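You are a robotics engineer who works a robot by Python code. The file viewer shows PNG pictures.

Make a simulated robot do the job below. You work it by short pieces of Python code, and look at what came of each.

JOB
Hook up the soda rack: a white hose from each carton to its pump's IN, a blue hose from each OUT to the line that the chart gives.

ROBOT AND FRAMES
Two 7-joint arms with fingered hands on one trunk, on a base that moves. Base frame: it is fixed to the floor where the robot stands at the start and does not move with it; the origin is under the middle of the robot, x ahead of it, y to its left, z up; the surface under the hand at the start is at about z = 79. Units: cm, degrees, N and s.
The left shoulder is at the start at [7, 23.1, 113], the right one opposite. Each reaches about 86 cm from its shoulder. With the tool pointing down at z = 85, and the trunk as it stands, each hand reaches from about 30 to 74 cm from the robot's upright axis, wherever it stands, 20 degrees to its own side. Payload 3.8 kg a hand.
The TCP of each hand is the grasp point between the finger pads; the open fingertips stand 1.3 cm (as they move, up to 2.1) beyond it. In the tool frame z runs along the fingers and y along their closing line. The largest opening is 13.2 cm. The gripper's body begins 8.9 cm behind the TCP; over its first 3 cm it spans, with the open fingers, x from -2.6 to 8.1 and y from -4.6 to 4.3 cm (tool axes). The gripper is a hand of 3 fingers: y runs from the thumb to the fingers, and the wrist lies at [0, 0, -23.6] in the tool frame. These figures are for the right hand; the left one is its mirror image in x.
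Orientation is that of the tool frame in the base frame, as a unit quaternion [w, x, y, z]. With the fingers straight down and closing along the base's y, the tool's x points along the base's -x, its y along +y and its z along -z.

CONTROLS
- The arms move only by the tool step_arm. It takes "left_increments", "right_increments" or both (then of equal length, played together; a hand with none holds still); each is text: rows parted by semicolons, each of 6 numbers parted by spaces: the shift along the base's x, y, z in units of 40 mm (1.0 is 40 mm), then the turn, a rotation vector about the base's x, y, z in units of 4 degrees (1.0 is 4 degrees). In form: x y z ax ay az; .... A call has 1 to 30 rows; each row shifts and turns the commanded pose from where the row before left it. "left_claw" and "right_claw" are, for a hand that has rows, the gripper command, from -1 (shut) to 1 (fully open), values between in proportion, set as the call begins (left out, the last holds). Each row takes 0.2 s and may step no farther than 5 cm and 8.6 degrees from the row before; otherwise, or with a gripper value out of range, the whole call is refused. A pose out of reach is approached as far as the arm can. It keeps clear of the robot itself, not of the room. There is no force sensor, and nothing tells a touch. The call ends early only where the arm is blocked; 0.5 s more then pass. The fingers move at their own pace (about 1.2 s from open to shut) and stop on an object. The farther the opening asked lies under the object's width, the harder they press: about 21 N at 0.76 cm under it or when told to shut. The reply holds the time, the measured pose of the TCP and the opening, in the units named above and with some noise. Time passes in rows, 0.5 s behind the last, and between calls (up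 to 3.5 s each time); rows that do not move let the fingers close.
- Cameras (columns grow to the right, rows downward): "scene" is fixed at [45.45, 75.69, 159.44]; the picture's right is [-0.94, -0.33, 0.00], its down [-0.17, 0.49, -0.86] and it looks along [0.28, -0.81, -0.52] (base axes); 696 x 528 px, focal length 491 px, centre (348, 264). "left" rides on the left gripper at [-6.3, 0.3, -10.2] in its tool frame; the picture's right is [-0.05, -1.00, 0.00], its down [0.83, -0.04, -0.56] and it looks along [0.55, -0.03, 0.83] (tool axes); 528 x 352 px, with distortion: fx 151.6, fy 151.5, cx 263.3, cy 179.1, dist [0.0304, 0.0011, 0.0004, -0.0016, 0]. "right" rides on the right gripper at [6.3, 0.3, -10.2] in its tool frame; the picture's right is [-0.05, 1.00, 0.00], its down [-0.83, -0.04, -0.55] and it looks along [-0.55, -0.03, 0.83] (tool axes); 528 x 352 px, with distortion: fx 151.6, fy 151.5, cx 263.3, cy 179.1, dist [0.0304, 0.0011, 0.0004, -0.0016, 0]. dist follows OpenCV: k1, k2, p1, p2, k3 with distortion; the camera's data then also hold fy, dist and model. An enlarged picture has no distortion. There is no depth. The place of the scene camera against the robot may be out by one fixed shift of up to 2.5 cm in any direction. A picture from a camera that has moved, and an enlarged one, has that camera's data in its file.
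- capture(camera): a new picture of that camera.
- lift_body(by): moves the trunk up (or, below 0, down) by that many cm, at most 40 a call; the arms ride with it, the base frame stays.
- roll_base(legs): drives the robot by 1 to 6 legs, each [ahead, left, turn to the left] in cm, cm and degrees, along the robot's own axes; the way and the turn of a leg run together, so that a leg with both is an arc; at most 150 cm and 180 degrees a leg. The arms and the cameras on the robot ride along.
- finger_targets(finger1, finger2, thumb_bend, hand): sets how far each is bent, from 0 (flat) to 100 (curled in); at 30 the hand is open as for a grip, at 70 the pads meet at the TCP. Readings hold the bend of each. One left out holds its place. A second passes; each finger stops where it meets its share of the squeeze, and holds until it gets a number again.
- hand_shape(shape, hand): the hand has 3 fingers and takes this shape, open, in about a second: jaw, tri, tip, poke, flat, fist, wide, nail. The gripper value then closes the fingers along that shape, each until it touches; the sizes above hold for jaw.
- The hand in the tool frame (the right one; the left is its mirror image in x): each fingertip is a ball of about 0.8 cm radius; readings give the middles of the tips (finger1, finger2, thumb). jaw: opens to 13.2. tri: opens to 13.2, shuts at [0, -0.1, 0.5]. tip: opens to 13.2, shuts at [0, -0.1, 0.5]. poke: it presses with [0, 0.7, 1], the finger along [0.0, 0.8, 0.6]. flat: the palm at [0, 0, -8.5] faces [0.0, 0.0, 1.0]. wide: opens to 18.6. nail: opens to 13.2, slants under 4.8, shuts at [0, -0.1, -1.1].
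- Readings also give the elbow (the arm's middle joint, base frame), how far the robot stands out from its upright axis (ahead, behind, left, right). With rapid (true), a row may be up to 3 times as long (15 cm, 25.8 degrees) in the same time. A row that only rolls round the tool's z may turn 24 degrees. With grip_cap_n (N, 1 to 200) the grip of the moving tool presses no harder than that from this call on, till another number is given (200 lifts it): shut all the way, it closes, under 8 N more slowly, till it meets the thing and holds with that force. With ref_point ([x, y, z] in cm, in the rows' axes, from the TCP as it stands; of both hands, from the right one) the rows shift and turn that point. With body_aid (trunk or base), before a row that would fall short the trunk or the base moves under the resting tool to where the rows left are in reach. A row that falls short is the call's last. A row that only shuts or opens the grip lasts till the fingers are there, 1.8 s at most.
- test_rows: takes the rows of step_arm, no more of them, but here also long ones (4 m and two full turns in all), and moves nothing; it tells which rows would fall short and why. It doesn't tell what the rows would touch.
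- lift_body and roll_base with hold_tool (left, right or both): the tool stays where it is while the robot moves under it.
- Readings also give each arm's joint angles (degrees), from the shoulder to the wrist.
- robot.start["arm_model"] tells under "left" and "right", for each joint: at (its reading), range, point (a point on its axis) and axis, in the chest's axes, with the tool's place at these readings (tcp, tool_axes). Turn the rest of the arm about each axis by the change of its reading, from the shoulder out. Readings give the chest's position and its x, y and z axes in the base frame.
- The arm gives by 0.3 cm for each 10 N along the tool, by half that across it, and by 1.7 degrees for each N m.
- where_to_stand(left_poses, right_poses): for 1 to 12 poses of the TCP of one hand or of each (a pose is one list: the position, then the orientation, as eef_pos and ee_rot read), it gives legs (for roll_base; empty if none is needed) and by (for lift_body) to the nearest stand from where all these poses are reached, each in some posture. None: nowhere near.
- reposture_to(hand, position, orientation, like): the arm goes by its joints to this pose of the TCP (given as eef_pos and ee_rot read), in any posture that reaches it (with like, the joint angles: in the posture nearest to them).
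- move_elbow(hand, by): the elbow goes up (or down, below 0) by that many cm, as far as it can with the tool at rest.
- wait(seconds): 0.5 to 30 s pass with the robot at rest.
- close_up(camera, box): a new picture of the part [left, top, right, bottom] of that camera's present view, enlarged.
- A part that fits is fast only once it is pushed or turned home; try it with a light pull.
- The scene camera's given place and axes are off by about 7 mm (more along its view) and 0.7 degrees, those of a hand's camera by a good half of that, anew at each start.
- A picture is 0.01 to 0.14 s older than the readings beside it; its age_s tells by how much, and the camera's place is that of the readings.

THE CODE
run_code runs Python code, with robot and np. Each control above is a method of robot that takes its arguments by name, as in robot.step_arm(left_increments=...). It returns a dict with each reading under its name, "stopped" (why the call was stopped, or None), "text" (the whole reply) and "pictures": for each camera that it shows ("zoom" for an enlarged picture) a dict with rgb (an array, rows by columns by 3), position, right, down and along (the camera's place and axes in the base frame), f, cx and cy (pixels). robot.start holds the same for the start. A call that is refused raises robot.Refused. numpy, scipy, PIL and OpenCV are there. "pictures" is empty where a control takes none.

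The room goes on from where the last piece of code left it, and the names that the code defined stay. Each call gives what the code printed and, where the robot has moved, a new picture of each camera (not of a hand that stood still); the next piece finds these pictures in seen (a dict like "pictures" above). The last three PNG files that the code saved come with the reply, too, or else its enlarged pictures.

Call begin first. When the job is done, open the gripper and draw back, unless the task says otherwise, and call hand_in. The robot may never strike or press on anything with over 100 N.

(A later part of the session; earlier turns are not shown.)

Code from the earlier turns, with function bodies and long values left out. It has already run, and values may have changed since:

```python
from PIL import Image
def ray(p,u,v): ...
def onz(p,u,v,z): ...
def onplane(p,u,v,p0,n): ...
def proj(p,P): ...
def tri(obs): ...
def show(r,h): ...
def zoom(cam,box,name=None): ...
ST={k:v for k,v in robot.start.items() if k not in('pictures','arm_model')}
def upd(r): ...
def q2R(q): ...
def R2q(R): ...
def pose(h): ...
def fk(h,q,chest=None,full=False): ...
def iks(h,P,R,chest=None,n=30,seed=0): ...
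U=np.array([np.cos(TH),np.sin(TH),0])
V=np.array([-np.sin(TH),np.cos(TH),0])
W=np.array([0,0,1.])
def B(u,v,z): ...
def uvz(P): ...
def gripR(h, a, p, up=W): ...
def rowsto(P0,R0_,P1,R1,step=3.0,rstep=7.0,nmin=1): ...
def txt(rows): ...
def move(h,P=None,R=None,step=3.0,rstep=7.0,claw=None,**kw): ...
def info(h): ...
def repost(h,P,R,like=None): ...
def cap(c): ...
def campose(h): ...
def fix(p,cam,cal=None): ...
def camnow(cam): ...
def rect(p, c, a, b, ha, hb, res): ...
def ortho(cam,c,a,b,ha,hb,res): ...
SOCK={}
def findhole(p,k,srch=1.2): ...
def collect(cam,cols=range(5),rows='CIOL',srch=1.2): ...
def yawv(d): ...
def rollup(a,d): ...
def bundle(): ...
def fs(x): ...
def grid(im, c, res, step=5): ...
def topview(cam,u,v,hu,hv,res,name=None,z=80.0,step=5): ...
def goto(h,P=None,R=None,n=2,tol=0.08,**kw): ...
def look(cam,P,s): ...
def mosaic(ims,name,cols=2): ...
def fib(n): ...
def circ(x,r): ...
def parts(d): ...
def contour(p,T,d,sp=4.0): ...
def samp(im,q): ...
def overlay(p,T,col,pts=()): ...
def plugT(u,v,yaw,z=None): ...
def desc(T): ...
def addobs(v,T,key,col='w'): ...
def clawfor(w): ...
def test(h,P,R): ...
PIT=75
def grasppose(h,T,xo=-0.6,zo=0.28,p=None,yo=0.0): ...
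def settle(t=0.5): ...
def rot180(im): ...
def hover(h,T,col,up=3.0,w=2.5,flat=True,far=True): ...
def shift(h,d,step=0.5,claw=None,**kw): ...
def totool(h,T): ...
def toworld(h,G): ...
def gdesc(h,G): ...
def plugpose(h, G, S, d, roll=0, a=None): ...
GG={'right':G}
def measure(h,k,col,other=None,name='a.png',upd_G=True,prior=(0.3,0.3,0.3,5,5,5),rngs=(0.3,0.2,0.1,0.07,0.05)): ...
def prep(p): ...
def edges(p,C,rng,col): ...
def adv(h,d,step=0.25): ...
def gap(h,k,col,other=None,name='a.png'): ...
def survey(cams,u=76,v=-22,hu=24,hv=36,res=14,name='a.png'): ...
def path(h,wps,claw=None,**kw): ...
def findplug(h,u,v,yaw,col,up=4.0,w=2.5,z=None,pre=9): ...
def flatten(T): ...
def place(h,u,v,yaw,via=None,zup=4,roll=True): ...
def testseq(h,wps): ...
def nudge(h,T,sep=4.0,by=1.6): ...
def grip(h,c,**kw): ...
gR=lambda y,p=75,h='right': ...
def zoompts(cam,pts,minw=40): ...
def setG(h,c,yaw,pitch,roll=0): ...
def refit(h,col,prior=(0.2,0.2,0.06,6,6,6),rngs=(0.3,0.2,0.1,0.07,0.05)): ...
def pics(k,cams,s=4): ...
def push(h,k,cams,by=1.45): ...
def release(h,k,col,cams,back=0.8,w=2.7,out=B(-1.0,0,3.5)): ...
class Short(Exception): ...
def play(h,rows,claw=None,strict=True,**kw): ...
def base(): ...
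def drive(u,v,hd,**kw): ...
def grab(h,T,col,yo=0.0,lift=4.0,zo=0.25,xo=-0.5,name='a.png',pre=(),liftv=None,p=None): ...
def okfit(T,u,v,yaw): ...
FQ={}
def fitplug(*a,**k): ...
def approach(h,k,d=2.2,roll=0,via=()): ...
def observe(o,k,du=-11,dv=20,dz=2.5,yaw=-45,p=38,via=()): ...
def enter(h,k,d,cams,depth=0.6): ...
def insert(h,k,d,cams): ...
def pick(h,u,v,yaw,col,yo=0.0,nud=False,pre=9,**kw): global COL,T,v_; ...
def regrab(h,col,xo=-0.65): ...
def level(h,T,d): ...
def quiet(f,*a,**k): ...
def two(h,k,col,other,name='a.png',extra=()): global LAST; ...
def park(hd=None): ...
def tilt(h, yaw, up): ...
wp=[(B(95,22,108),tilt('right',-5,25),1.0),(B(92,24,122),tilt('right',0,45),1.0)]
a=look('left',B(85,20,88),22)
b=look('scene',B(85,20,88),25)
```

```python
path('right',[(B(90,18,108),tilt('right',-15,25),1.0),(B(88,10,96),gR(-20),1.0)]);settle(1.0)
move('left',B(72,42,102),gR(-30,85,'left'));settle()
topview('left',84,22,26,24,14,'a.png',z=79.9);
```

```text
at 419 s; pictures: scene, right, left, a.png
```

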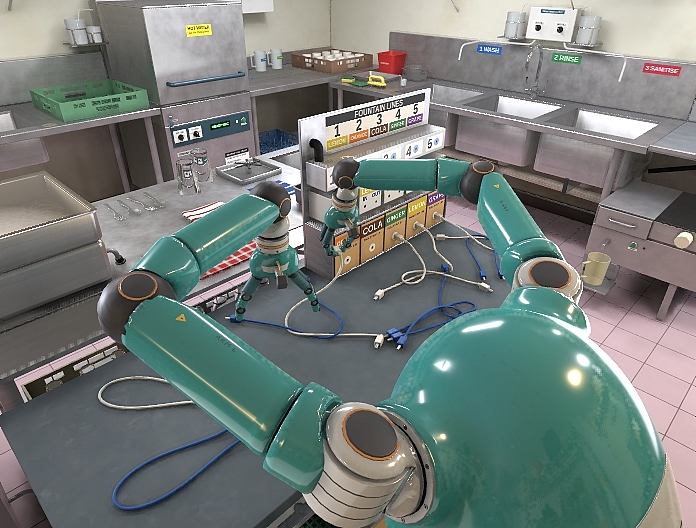

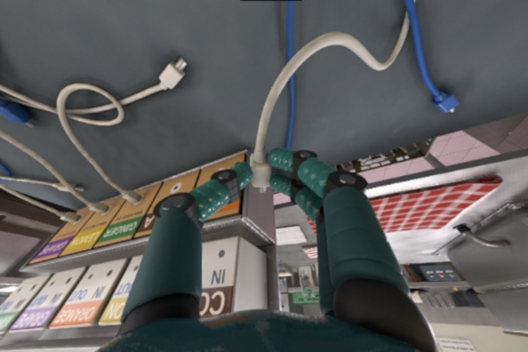

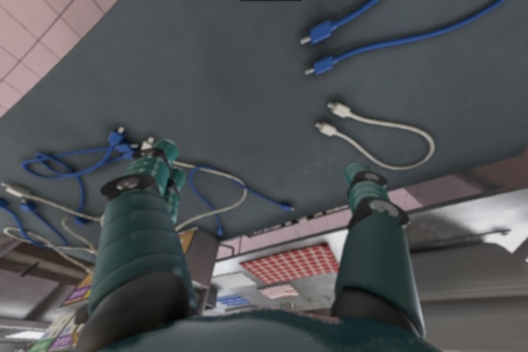

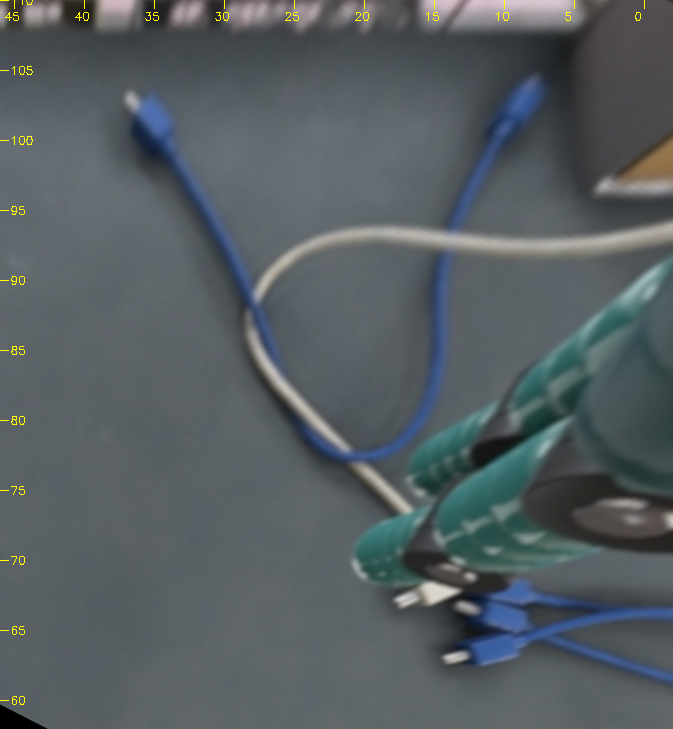

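```python
path('right',[(B(78,4,93),gR(-35),1.0)])
move('left',B(70,48,104),gR(0,80,'left'))
drive(23.5,22,-25,hold_tool='right');info('right');info('left')
move('left',B(86,32,95),gR(20,75,'left'));settle()
topview('left',88,26,20,20,16,'a.png',z=79.9);
```

```text
base [ 23.1  22.2 -21.7]
right uvz [78.24  2.58 92.25] z [ 0.26 -0.06 -0.96] w 0.6 q [120.5, 35.8, -83.8, 81.5, 87.7, -77.9, -8.2] elb [ 50.55 -16.67 117.15]
left uvz [ 69.5   13.82 104.52] z [ 0.16 -0.05 -0.99] w 13.15 q [131.0, 61.2, -77.4, 110.2, 105.9, -91.9, -11.4] elb [ 68.73  44.67 124.98]
NOTE stopped in row 6 (right hand): the arm was blocked; the commanded pose is now the measured one ['stopped in row 6 (right hand): the arm was blocked; the commanded pose is now the measured one']
Traceback (most recent call last):
  File "code64", line 4, in <module>
    move('left',B(86,32,95),gR(20,75,'left'));settle()
    ~~~~^^^^^^^^^^^^^^^^^^^^^^^^^^^^^^^^^^^^^
  File "code7", line 16, in move
    r=play(h,rowsto(P0,R0_,P,R,step,rstep),claw,**kw)
  File "code46", line 9, in play
    if strict and (r['stopped'] or any(('short' in l or 'out of reach' in l) for l in ex)): raise Short()
                                                                                            ^^^^^^^^^^^^^
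Short
at 436 s; pictures: scene, right, left
```

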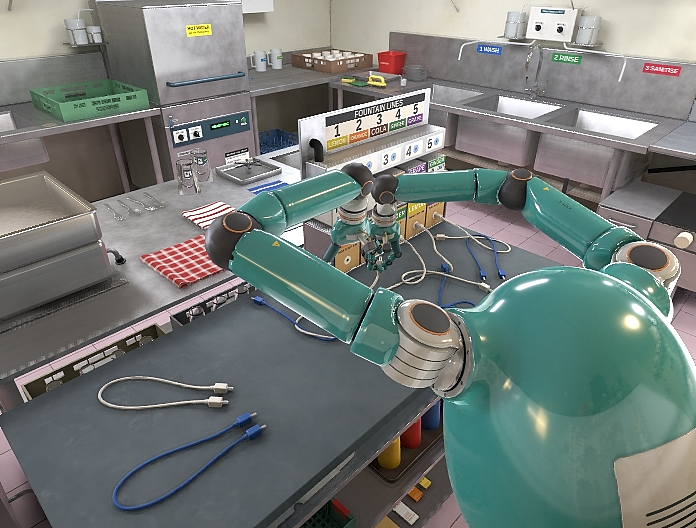

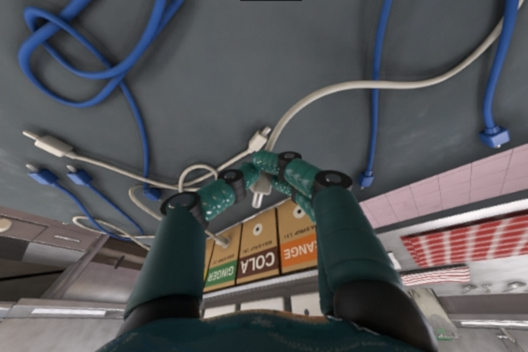

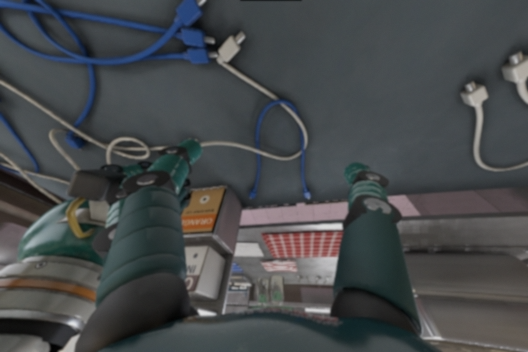

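```python
info('left');info('right');print(ST['left_fingertips'],ST['right_fingertips'])
shift('left',B(-1,8,2),1.0);settle();info('left');info('right')
mosaic([rot180(look('right',pose('right')[0],5)['rgb']),rot180(look('left',pose('right')[0],12)['rgb'])],'a.png')
```

```text
left uvz [ 74.29  20.08 100.59] z [ 0.19 -0.1  -0.98] w 13.14 q [123.1, 74.6, -78.6, 116.3, 99.6, -85.1, -13.7] elb [ 67.54  52.18 122.16]
right uvz [78.98  2.9  92.01] z [ 0.13 -0.11 -0.98] w 0.59 q [121.6, 28.0, -84.5, 67.8, 92.3, -84.9, -8.6] elb [ 51.86 -12.27 116.99]
[[-1.23, 5.68, 0.95], [1.2, 9.64, -0.83], [0.02, -7.5, 0.29]] [[1.17, 0.06, 0.03], [-1.11, 1.39, 0.6], [-0.03, -0.98, 0.29]]
left uvz [ 73.44  28.26 102.4 ] z [ 0.19 -0.08 -0.98] w 13.14 q [122.6, 89.0, -75.5, 123.6, 103.8, -88.2, -18.4] elb [ 63.69  59.5  122.17]
right uvz [79.13  2.95 92.06] z [ 0.16 -0.12 -0.98] w 0.57 q [121.6, 28.6, -84.7, 69.5, 91.2, -84.0, -7.9] elb [ 52.   -12.73 117.16]
at 439 s; pictures: scene, left, a.png
```

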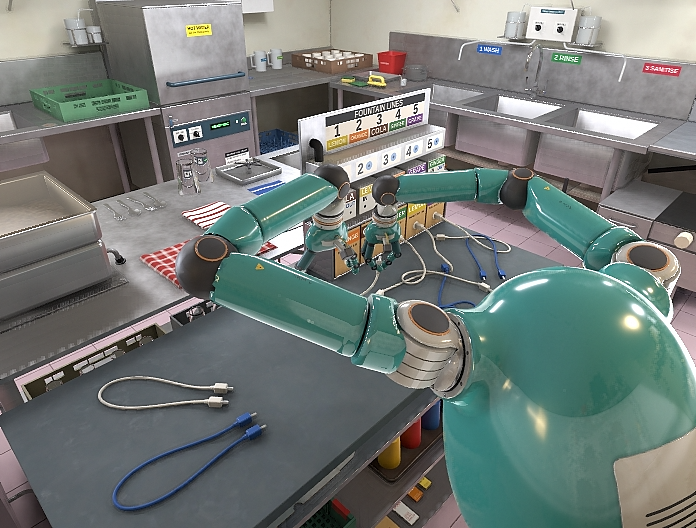

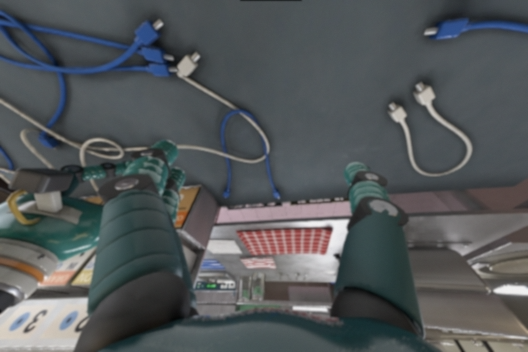

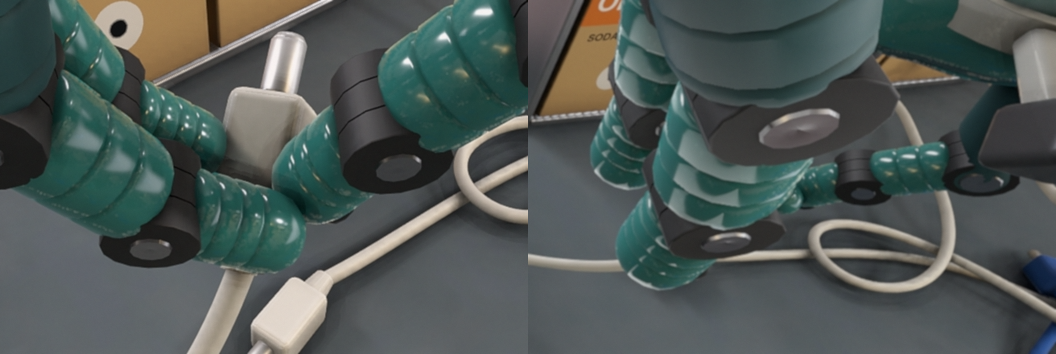

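```python
move('left',B(88,32,95),gR(5,75,'left'),step=2);settle();info('left')
topview('left',92,24,16,18,18,'a.png',z=80.1);
```

```text
move err left [-0.07 -0.09  0.35] 0.3
left uvz [87.92 31.96 95.35] z [ 0.26  0.02 -0.97] w 13.14 q [114.8, 82.9, -84.3, 101.0, 89.7, -81.6, -18.9] elb [ 66.56  56.93 119.1 ]
at 441 s; pictures: scene, left, a.png
```

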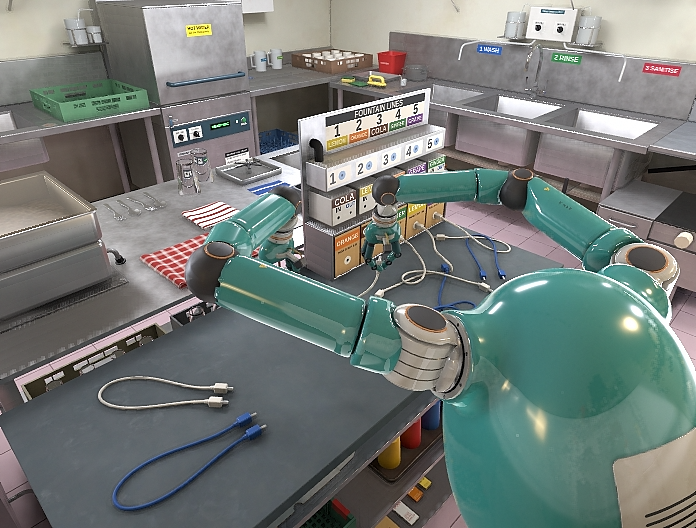

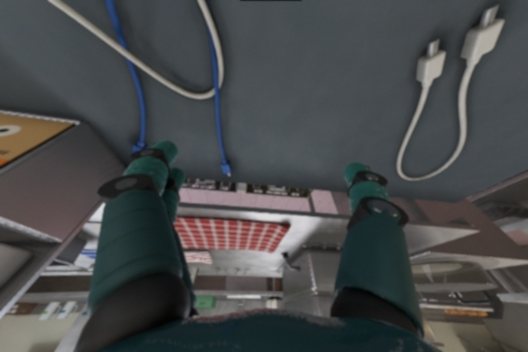

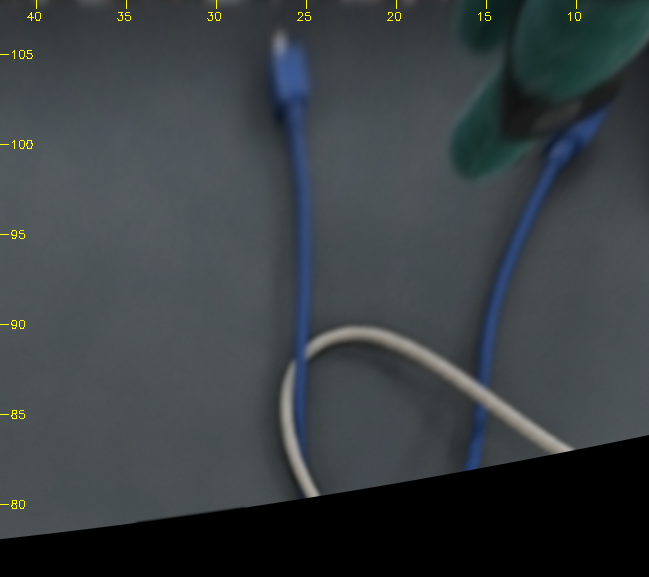

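```python
for p_ in (75,68,60): print(p_,testseq('left',[grasppose('left',plugT(103.3,25.9,8),p=p_)]))
PIT=68
T,v_=findplug('left',103.3,25.9,8,'b',pre=6);mosaic([rot180(overlay(v_,T,'b'))],'a.png')
PIT=75
```

```text
75 every row is in reach
68 every row is in reach
60 every row is in reach
left uvz [102.48  25.63  84.52] z [ 0.37  0.05 -0.93] w 2.48 q [103.0, 53.9, -84.6, 56.6, 79.4, -67.3, -30.1] elb [ 71.64  43.64 111.54]
fit n [115] med err 0.003 inl 1.00 dx [-0.09 -0.1   0.08 -0.11  0.72  2.28]
c [103.23  25.79  80.03] yaw 10.3 pitch -0.7 roll -0.1
at 444 s; pictures: scene, left, a.png
```

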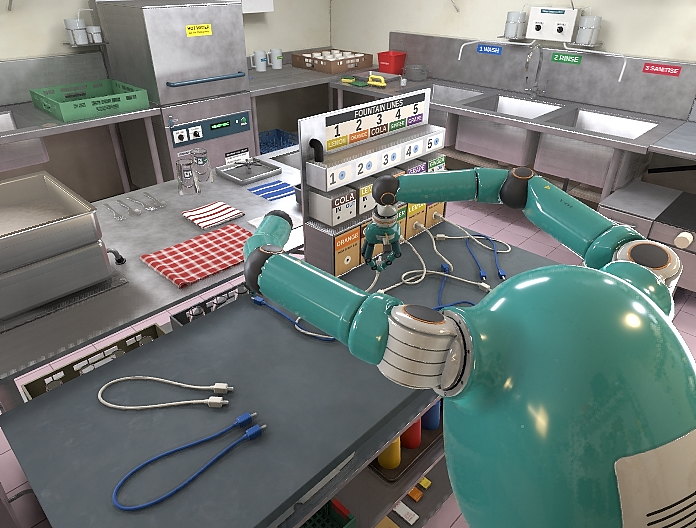

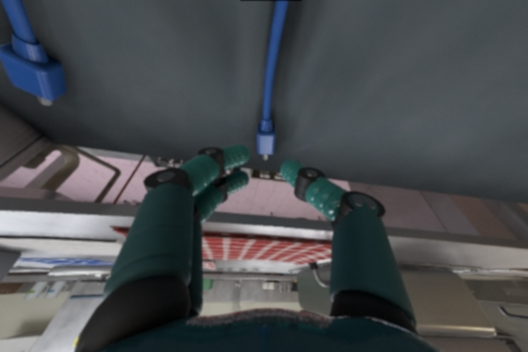

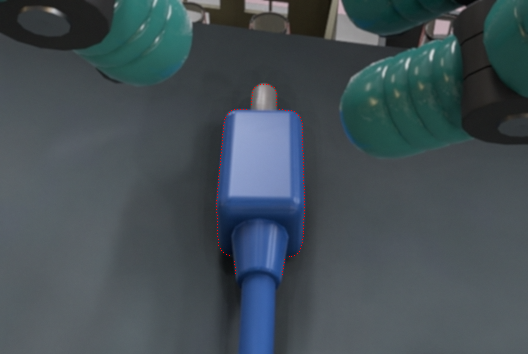

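```python
grab('left',flatten(T),'b',liftv=B(-1,0,4))
path('left',[(B(96,38,90),gR(45,75,'left'),1.0),(B(92,52,90),gR(75,75,'left'),1.0)]);settle(1.0);info('left')
Image.fromarray(look('scene',B(84,22,82),26)['rgb']).save('b.png')
```

```text
w 1.4 [[-1.16, 1.29, 0.37], [1.15, 1.3, 0.45], [-0.08, -1.48, 0.33]]
fit n [63] med err 0.007 inl 0.98 dx [ 0.08  0.21 -0.    0.6   1.05  1.3 ]
w 1.4 grip c [ 0.9   0.22 -0.25] yaw 8.8 pitch 1.8 roll 0.4
left uvz [92.13 51.99 90.09] z [ 0.06  0.25 -0.96] w 1.4 q [98.5, 87.3, -82.1, 78.5, 87.9, -86.7, 21.3] elb [ 64.57  60.54 117.23]
at 458 s; pictures: scene, left, a.png, b.png
```

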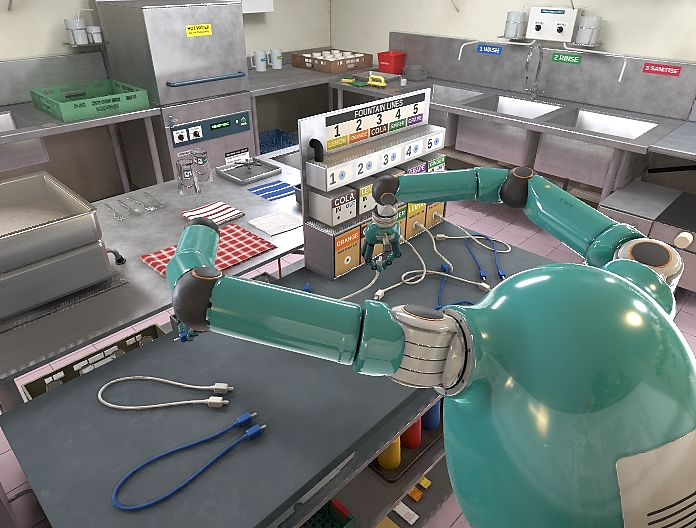

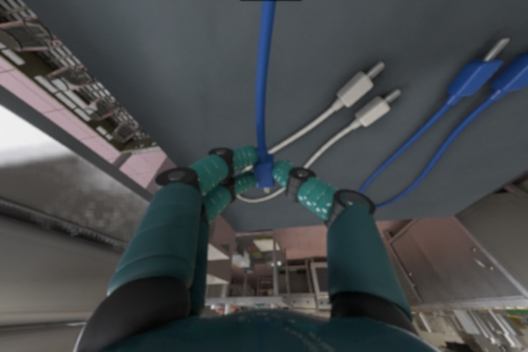

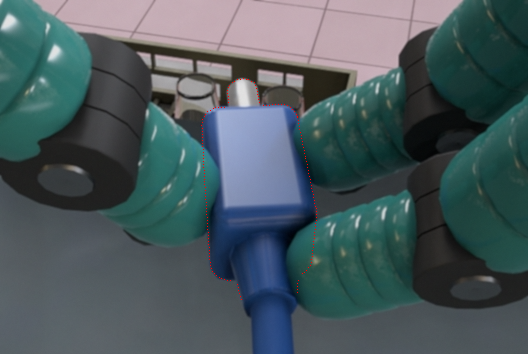

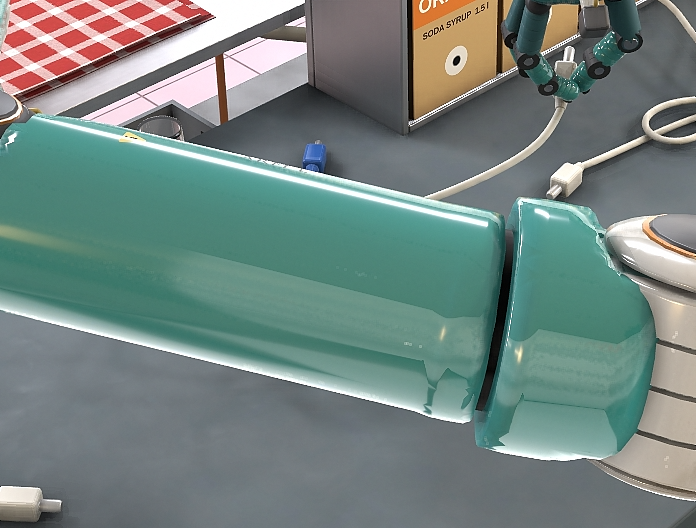

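```python
path('right',[(B(76,-2,96),gR(15,75),1.0)]);settle(1.0)
Image.fromarray(rot180(look('right',B(82,28,82),26)['rgb'])).save('b.png')
```

```text
at 461 s; pictures: scene, right, b.png
```

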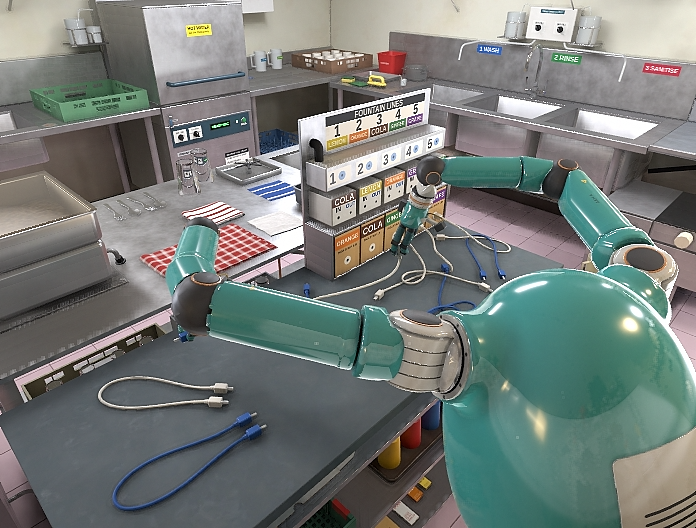

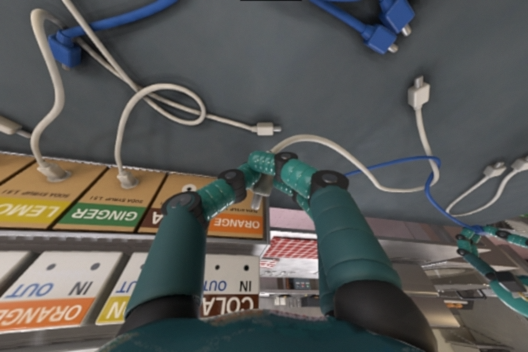

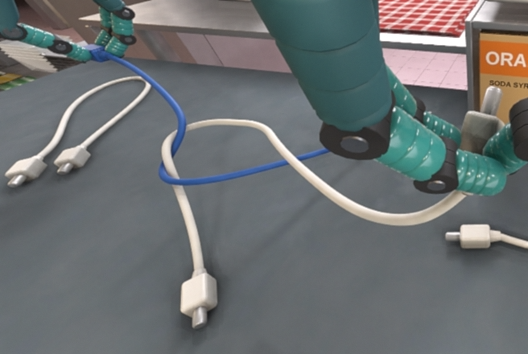

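```python
path('right',[(B(75,-14,98),gR(25,75),0.8)]);settle(1.0)
a=look('right',B(82,25,82),26)
path('right',[(B(74,-24,99),gR(35,75),0.8)]);settle(1.0);info('right')
b=look('right',B(82,22,82),26)
mosaic([rot180(a['rgb']),rot180(b['rgb'])],'b.png')
```

```text
right uvz [ 73.97 -23.75  99.21] z [ 0.21  0.15 -0.97] w 0.46 q [112.1, 64.8, -72.2, 69.8, 104.0, -85.0, -115.7] elb [ 39.23 -28.92 117.14]
at 471 s; pictures: scene, right, b.png
```

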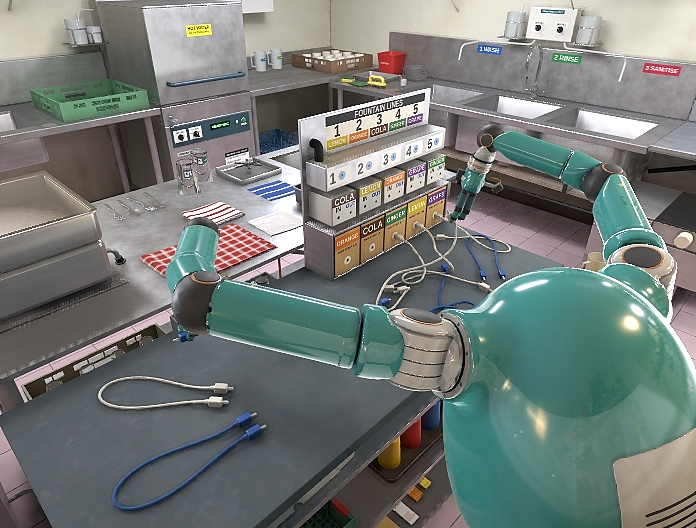

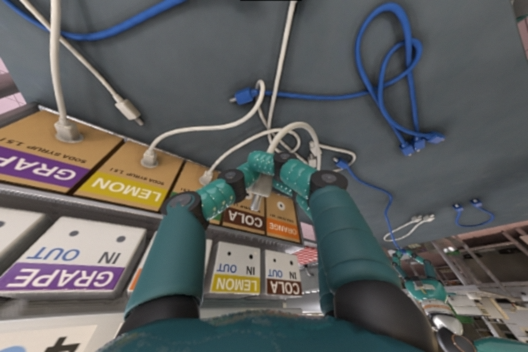

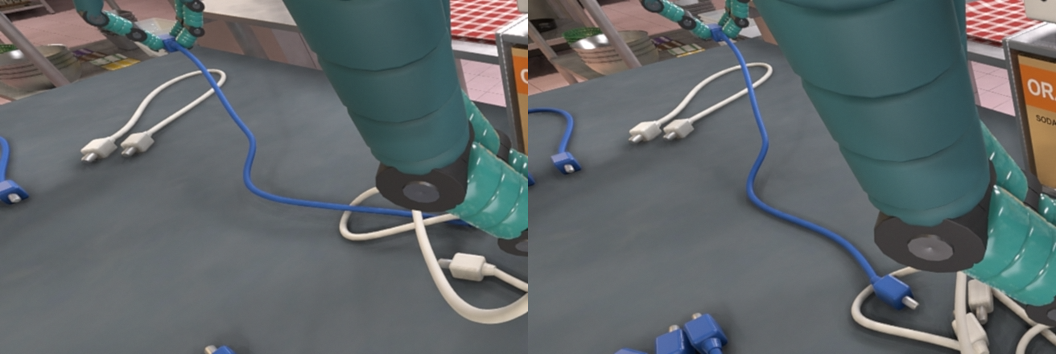

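```python
wp=[(B(92,60,98),gR(80,75,'left'),1.0),(B(88,66,104),gR(80,75,'left'),1.0)]
print(testseq('left',[(a,b) for a,b,c in wp]))
path('left',wp);settle(0.5)
a=look('right',B(82,25,82),26)
place('left',96,42,30,via=[(B(94,46,92),gR(40,75,'left'),1.0)]);settle(1.0)
path('left',[(B(76,30,104),gR(-40,85,'left'),2.5)],claw=1);settle()
topview('left',83,15,25,32,12,'a.png',z=79.9);Image.fromarray(rot180(a['rgb'])).save('b.png')
```

```text
every row is in reach
w 2.84 [[-1.18, 2.19, 0.57], [1.18, 2.21, 0.52], [0.03, -2.42, 0.44]]
at 495 s; pictures: scene, left, a.png, b.png
```

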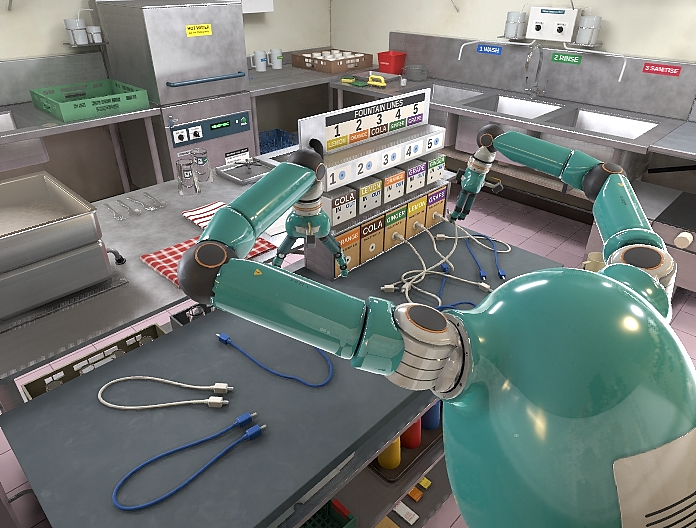

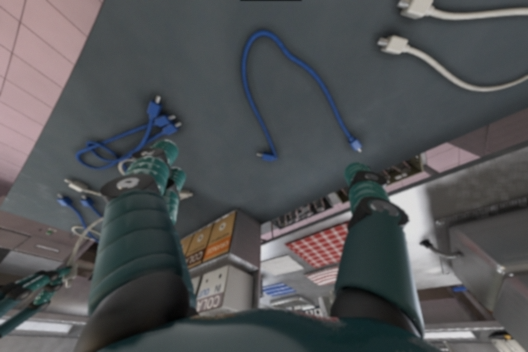

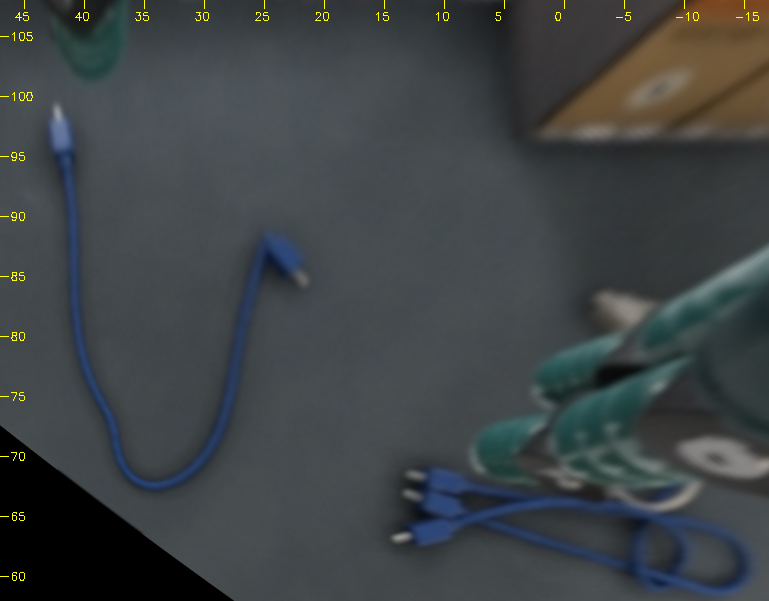

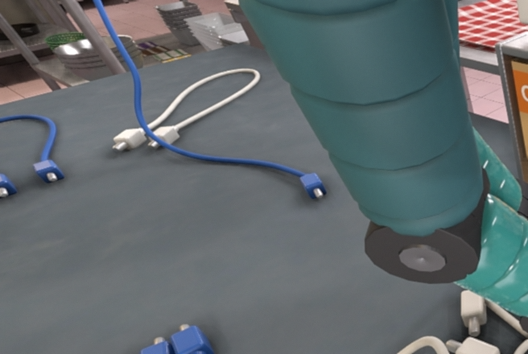

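```python
move('left',B(74,12,100),gR(-75,80,'left'));settle();info('left')
Image.fromarray(rot180(look('left',B(76,-12,85),20)['rgb'])).resize((792,531)).save('b.png')
```

```text
move err left [ 0.29 -0.11  0.07] 0.1
left uvz [74.1  12.07 99.95] z [ 0.04 -0.17 -0.98] w 13.19 q [115.5, 60.5, -68.7, 101.8, 101.0, -88.0, -74.4] elb [ 70.32  45.19 118.65]
at 497 s; pictures: scene, left, b.png
```

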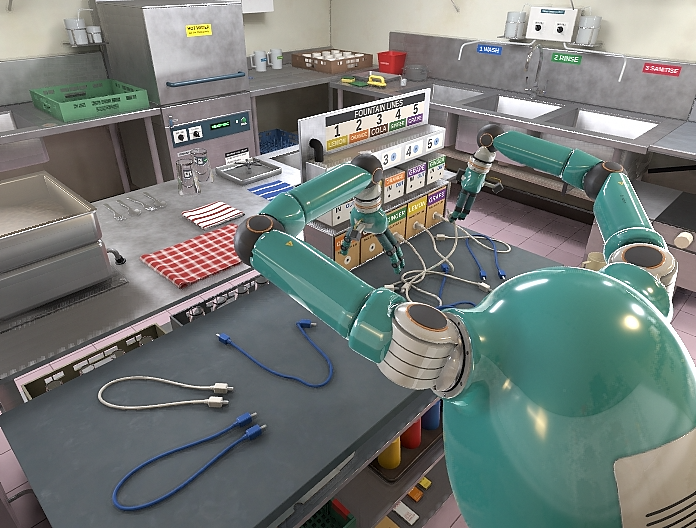

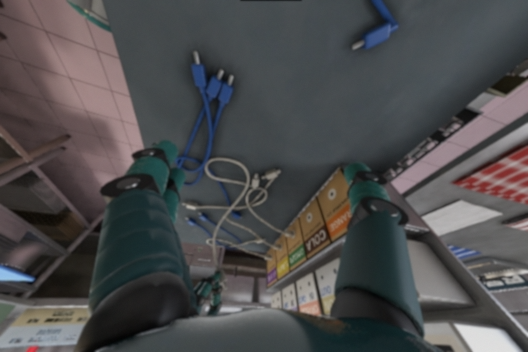

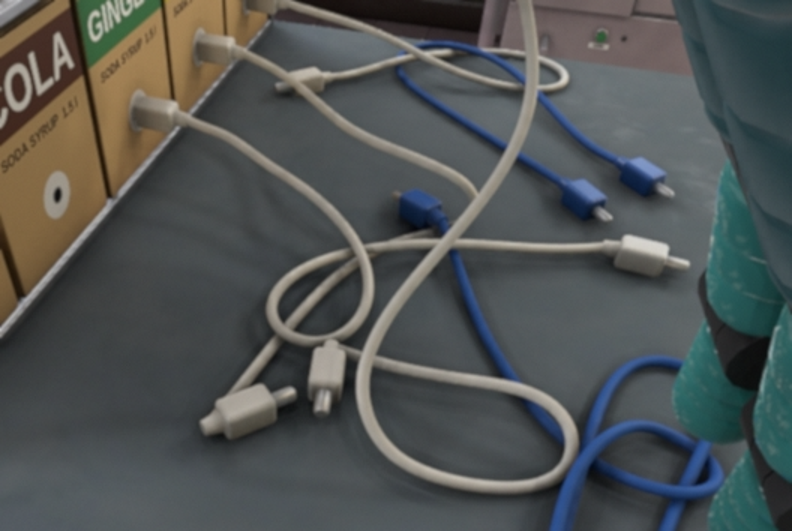

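```python
move('left',B(70,52,104),gR(-50,80,'left'))
wp=[(B(74,-14,116),tilt('right',10,15),1.5),(B(76,-4,134),tilt('right',0,30),1.5),(B(78,14,134),tilt('right',0,30),1.5)]
print(testseq('right',[(a,b) for a,b,c in wp]+[(B(86,12,84),gR(-20,75))]))
path('right',wp);settle(1.5);info('right');info('left')
Image.fromarray(rot180(look('left',B(76,10,95),30)['rgb'])).save('b.png')
```

```text
every row is in reach
right uvz [ 77.94  13.99 134.11] z [ 0.7  -0.   -0.71] w 0.48 q [157.1, 28.5, -70.5, 57.0, 91.4, -87.9, -44.0] elb [ 44.36  -5.42 135.2 ]
left uvz [ 69.92  51.94 104.07] z [ 0.11 -0.14 -0.98] w 13.19 q [108.2, 133.3, -69.6, 122.3, 118.0, -88.7, -100.9] elb [ 42.93  71.69 121.62]
at 511 s; pictures: scene, right, left, b.png
```

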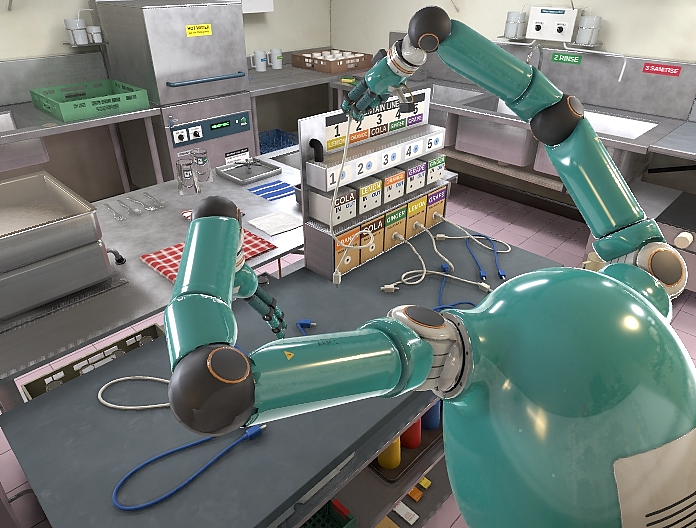

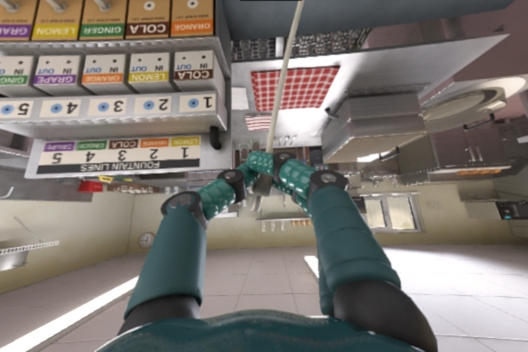

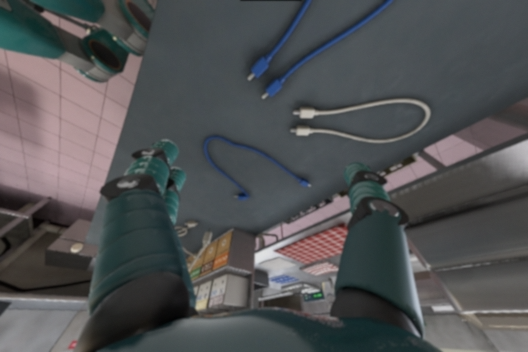

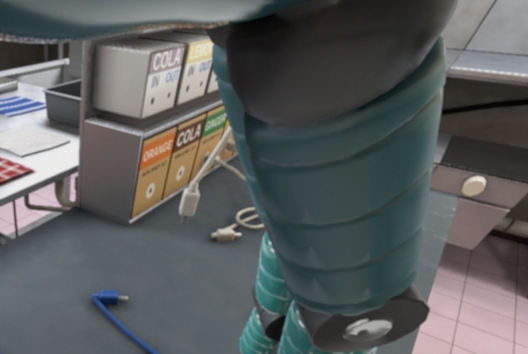

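```python
wp=[(B(78,15,120),tilt('right',0,20),1.5),(B(84,14,104),gR(0),1.2),(B(86,13,90),gR(0,70),1.0),(B(87,13,83),gR(0,80),0.7)]
print(testseq('right',[(a,b) for a,b,c in wp]))
path('right',wp);settle(1.0);info('right')
a=look('left',B(80,12,82),18);mosaic([rot180(a['rgb'])],'b.png')
```

```text
right hand would fall short: row 4 (row 4: the arm is stretched; short by 1.0 cm and 1.0 degrees; the last pose is in reach with the trunk moved by -5.0 cm; with body_aid the robot looks for a place from which the rows are in reach)
NOTE None ['right hand out of reach, approached as far as the arm can: row 21 (row 21: the arm is stretched; short by 0.6 cm and 1.0 degrees)']
Traceback (most recent call last):
  File "code74", line 3, in <module>
    path('right',wp);settle(1.0);info('right')
    ~~~~^^^^^^^^^^^^
  File "code34", line 5, in path
    return play(h,rows,claw,**kw)
  File "code46", line 9, in play
    if strict and (r['stopped'] or any(('short' in l or 'out of reach' in l) for l in ex)): raise Short()
                                                                                            ^^^^^^^^^^^^^
Short
at 523 s; pictures: scene, right
```

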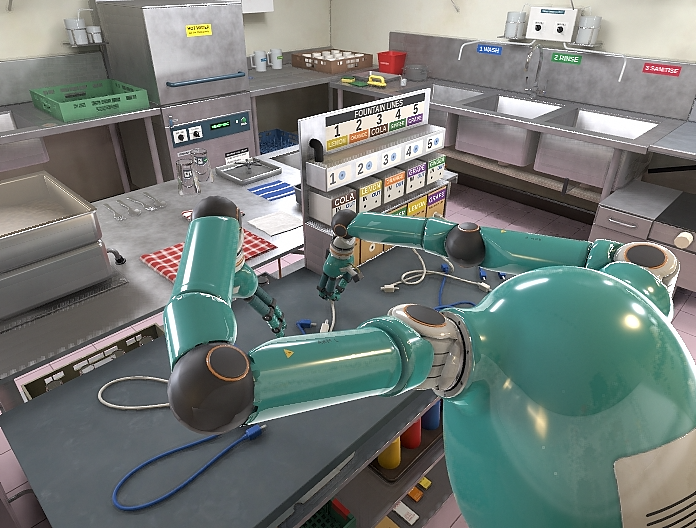

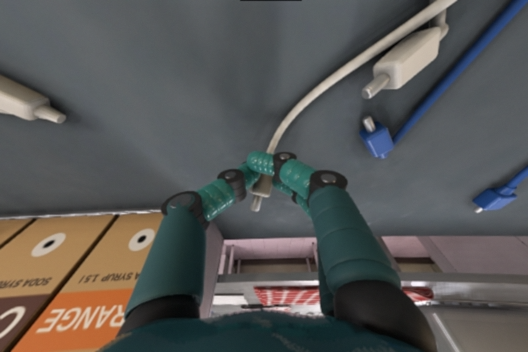

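```python
info('right')
topview('left',76,18,24,24,14,'a.png',z=79.9);
```

```text
right uvz [86.61 12.79 83.68] z [ 0.2  -0.   -0.98] w 0.47 q [115.9, -6.3, -76.0, 12.6, 85.9, -74.8, -68.7] elb [ 53.09   5.25 109.11]
at 523 s; pictures: a.png
```

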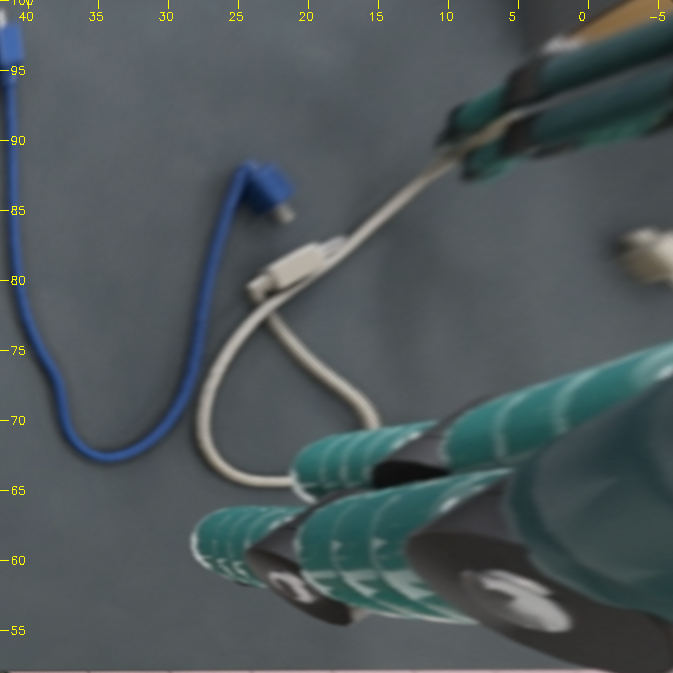

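```python
shift('right',B(-2,-1,-1.8),0.6);grip('right',clawfor(3.2));shift('right',B(-2,0,8),1.2)
move('right',B(70,-8,104),gR(-20,85))
park();drive(23.3,2,25)
move('right',B(78,10,94),gR(-10,80));settle();info('right');info('left')
topview('right',84,10,12,16,22,'a.png',z=80.1);
```

```text
w 3.22 [[1.14, 2.3, 0.5], [-1.19, 2.4, 0.5], [-0.02, -2.46, 0.38]]
base [23.8  2.  24.6]
right uvz [77.91  9.98 94.09] z [ 0.17 -0.03 -0.98] w 3.18 q [109.3, 59.7, -72.3, 103.2, 88.3, -93.6, 11.9] elb [ 72.28 -19.21 115.85]
left uvz [ 53.56  42.35 104.96] z [ 0.08  0.04 -1.  ] w 13.19 q [112.1, 83.0, -60.1, 115.9, 107.9, -100.5, -27.7] elb [ 27.33  56.96 120.53]
at 539 s; pictures: scene, right, left, a.png
```

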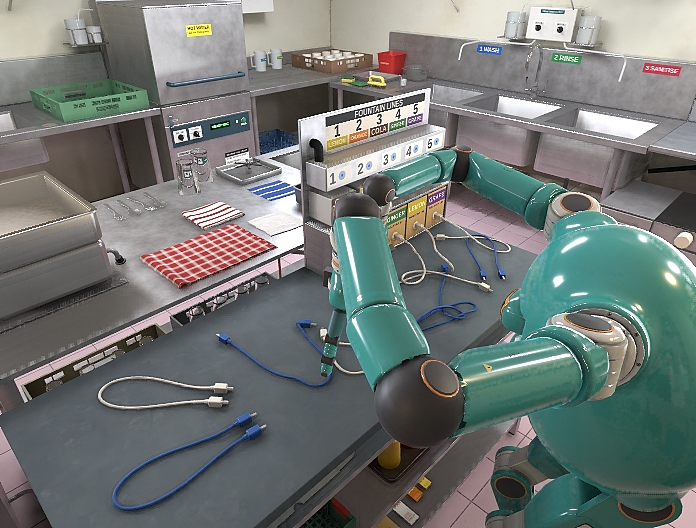

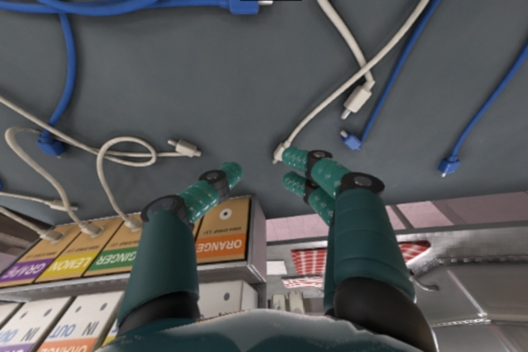

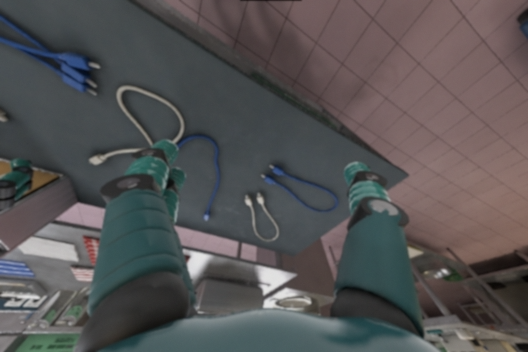

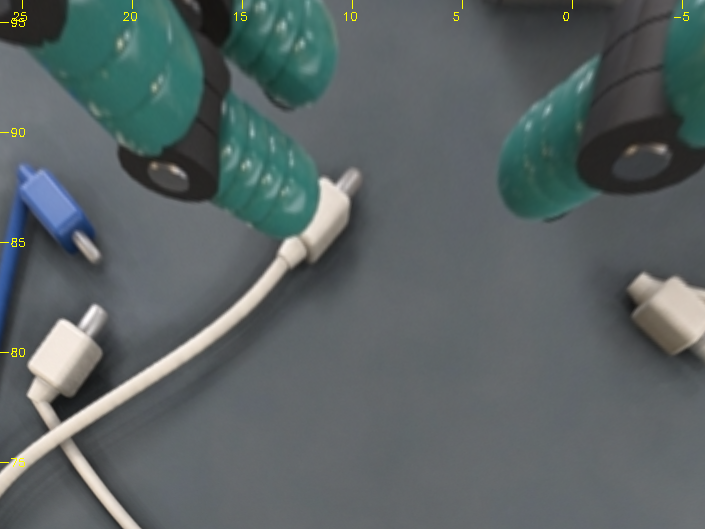

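```python
ok=pick('right',86.0,11.6,-38,'w')
def gx(h):
    R=gripR(h,U,PIT);return uvz(R@GG[h][0]-R[:,2]*0.47)[0]
if ok and gx('right')>0.6:
    approach('right','C1',via=[(B(86,0,88),gR(-20),1.5),(B(87,-13,87),gR(5),1.5)]);observe('left','C1',dz=4,via=[(B(70,22,100),gR(-20,60,'left'),3)])
    d,T=two('right','C1','w','left',name='b.png')
```

```text
right uvz [85.5  12.03 84.46] z [ 0.21 -0.16 -0.97] w 2.39 q [104.0, 46.5, -79.1, 79.2, 77.8, -89.5, 29.4] elb [ 72.68 -12.74 111.24]
fit n [119] med err 0.004 inl 1.00 dx [ 0.02 -0.13 -0.02  0.69  1.37 -2.27]
c [85.94 11.49 79.93] yaw -40.3 pitch -1.4 roll 0.7
w 1.14 [[1.22, 1.28, 0.55], [-1.25, 1.36, 0.49], [0.01, -1.19, 0.3]]
fit n [60] med err 0.004 inl 0.97 dx [-0.    0.14 -0.15 -3.16  1.81  1.12]
w 1.14 grip c [ 0.87  0.14 -0.4 ] yaw -6.4 pitch 1.0 roll -3.0
right uvz [ 91.09 -14.42  84.69] z [ 0.24  0.03 -0.97] w 1.13 q [89.6, 90.0, -78.3, 97.6, 85.4, -64.4, -39.6] elb [ 65.45 -36.   115.54]
left uvz [86.02  5.98 87.69] z [ 0.56 -0.55 -0.62] w 13.19 q [97.6, 22.2, -68.0, 73.5, 74.0, -38.0, -88.9] elb [ 49.95  38.47 103.21]
right hole [ 0.   -0.16  0.13]; left hole [0.   0.02 0.11]; mono [1.89 0.08 0.06] 0.92 53
   0 0.95 122 [ 2.07  0.09 -0.09]
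   -0.2 0.95 123 [ 2.07  0.09 -0.09]
   0.2 0.88 73 [1.71 0.07 0.18]
   -0.4 0.94 123 [ 2.07  0.09 -0.09]
grip c [ 0.96  0.04 -0.3 ] yaw -6.9 pitch 3.2 roll -3.4 | world c [ 92.14 -14.26  83.93] yaw -0.7 pitch 2.3 roll -3.5
hole-tip [ 2.07  0.09 -0.09]
at 559 s; pictures: scene, right, left, a.png, b.png
```

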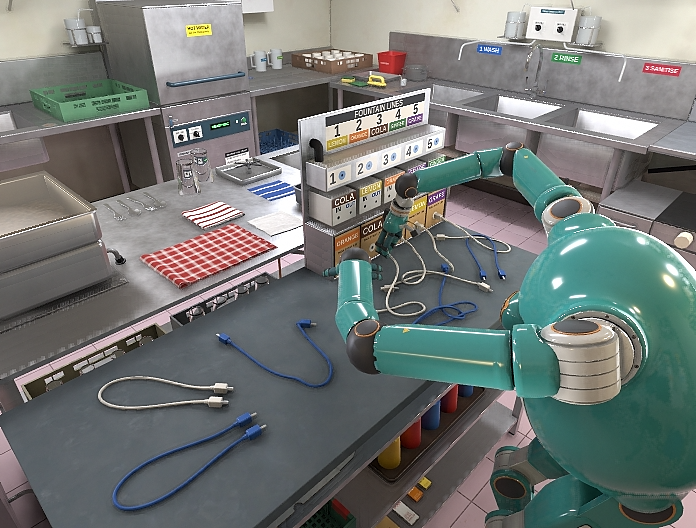

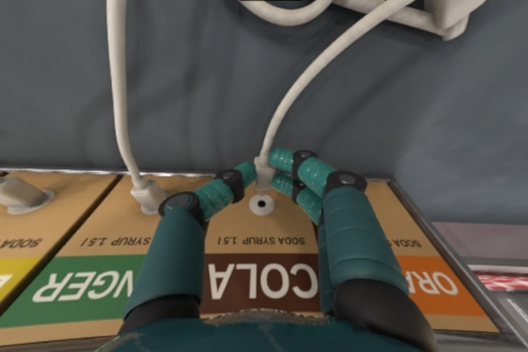

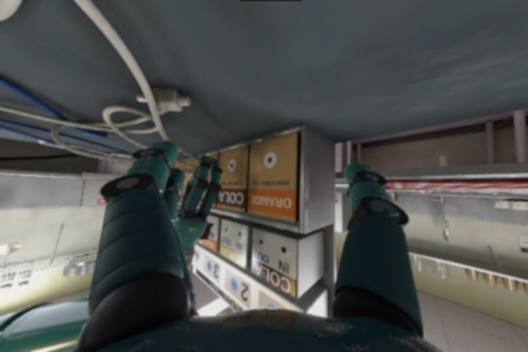

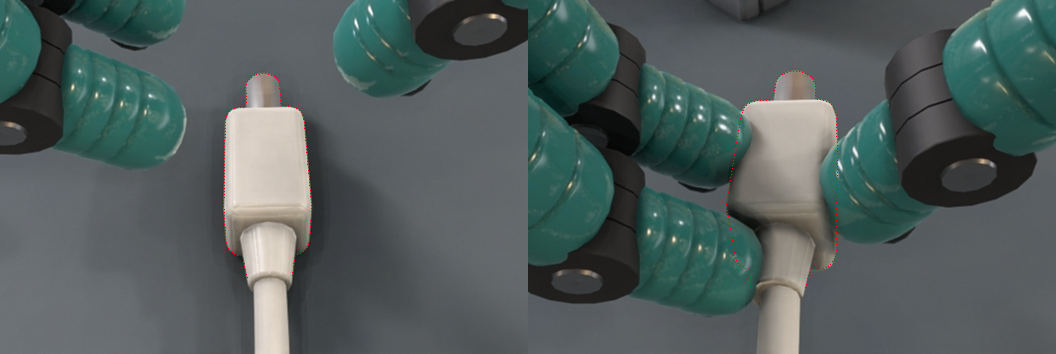

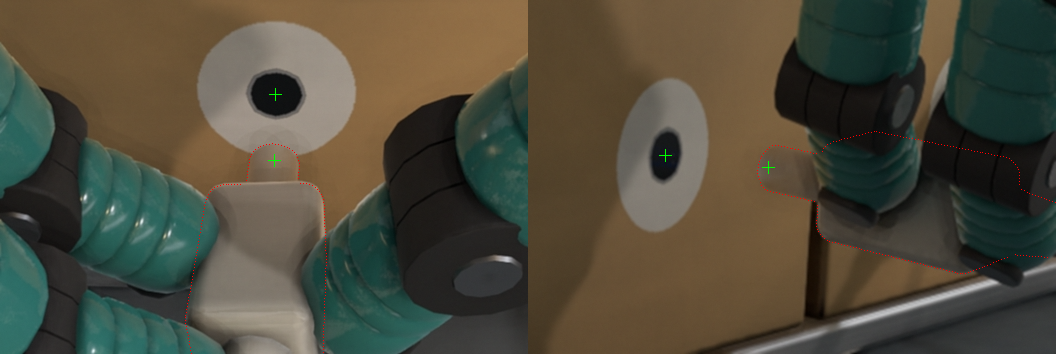

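```python
def finish(h,k,col,d,cams,w=2.7,out=B(-1.0,0,3.5),by=1.45):
    ims,lag=enter(h,k,d,cams)
    if lag>0.42: mosaic(ims,'a.png');print('ENTRY BLOCKED?');return False
    P0=pose(h)[0];ims+=push(h,k,cams,by);g=(pose(h)[0]-P0)@U
    if g<0.65: mosaic(ims,'a.png');print('PUSH SHORT');return False
    P0=pose(h)[0];shift(h,-U*0.8,0.2);settle();g=(pose(h)[0]-P0)@U;print('pull got %.2f'%g)
    if g<-0.42: mosaic(ims+pics(k,cams),'a.png');print('CAME BACK');return False
    mosaic(ims[len(cams):]+letgo(h,k,col,cams,w,out),'a.png');return True
def letgo(h,k,col,cams,w=2.7,out=B(-1.0,0,3.5)):
    grip(h,clawfor(w));shift(h,out,0.8);settle();ims=[]
    for c_ in cams:
        v=look(c_,SOCK[k]-U*1.2,4 if c_!='scene' else 7)
        T=quiet(fitplug,[v],(SOCK[k]-U*1.4,np.stack([U,V,W],1)),col,prior=(1,0.05,0.05,10,2,2));print(c_,'gap',uvz(SOCK[k]-T[0]-U*1.4),FQ['inl'],FQ['n'])
        ims.append(rot180(v['rgb']) if c_!='scene' else v['rgb'])
    return ims
finish('right','C1','w',d,['right','left'])
```

```text
asked [ 2.67  0.09 -0.09] got [ 2.54  0.04 -0.08]
push 1.45 got [1.07 0.18 0.03]
pull got -0.00
w 2.94 [[1.24, 2.17, 0.48], [-1.17, 2.18, 0.46], [-0.02, -2.42, 0.35]]
right gap [-0.06  0.09  0.01] 0.96 104
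left gap [-0.01  0.    0.11] 0.97 98
at 569 s; pictures: scene, right, a.png
```

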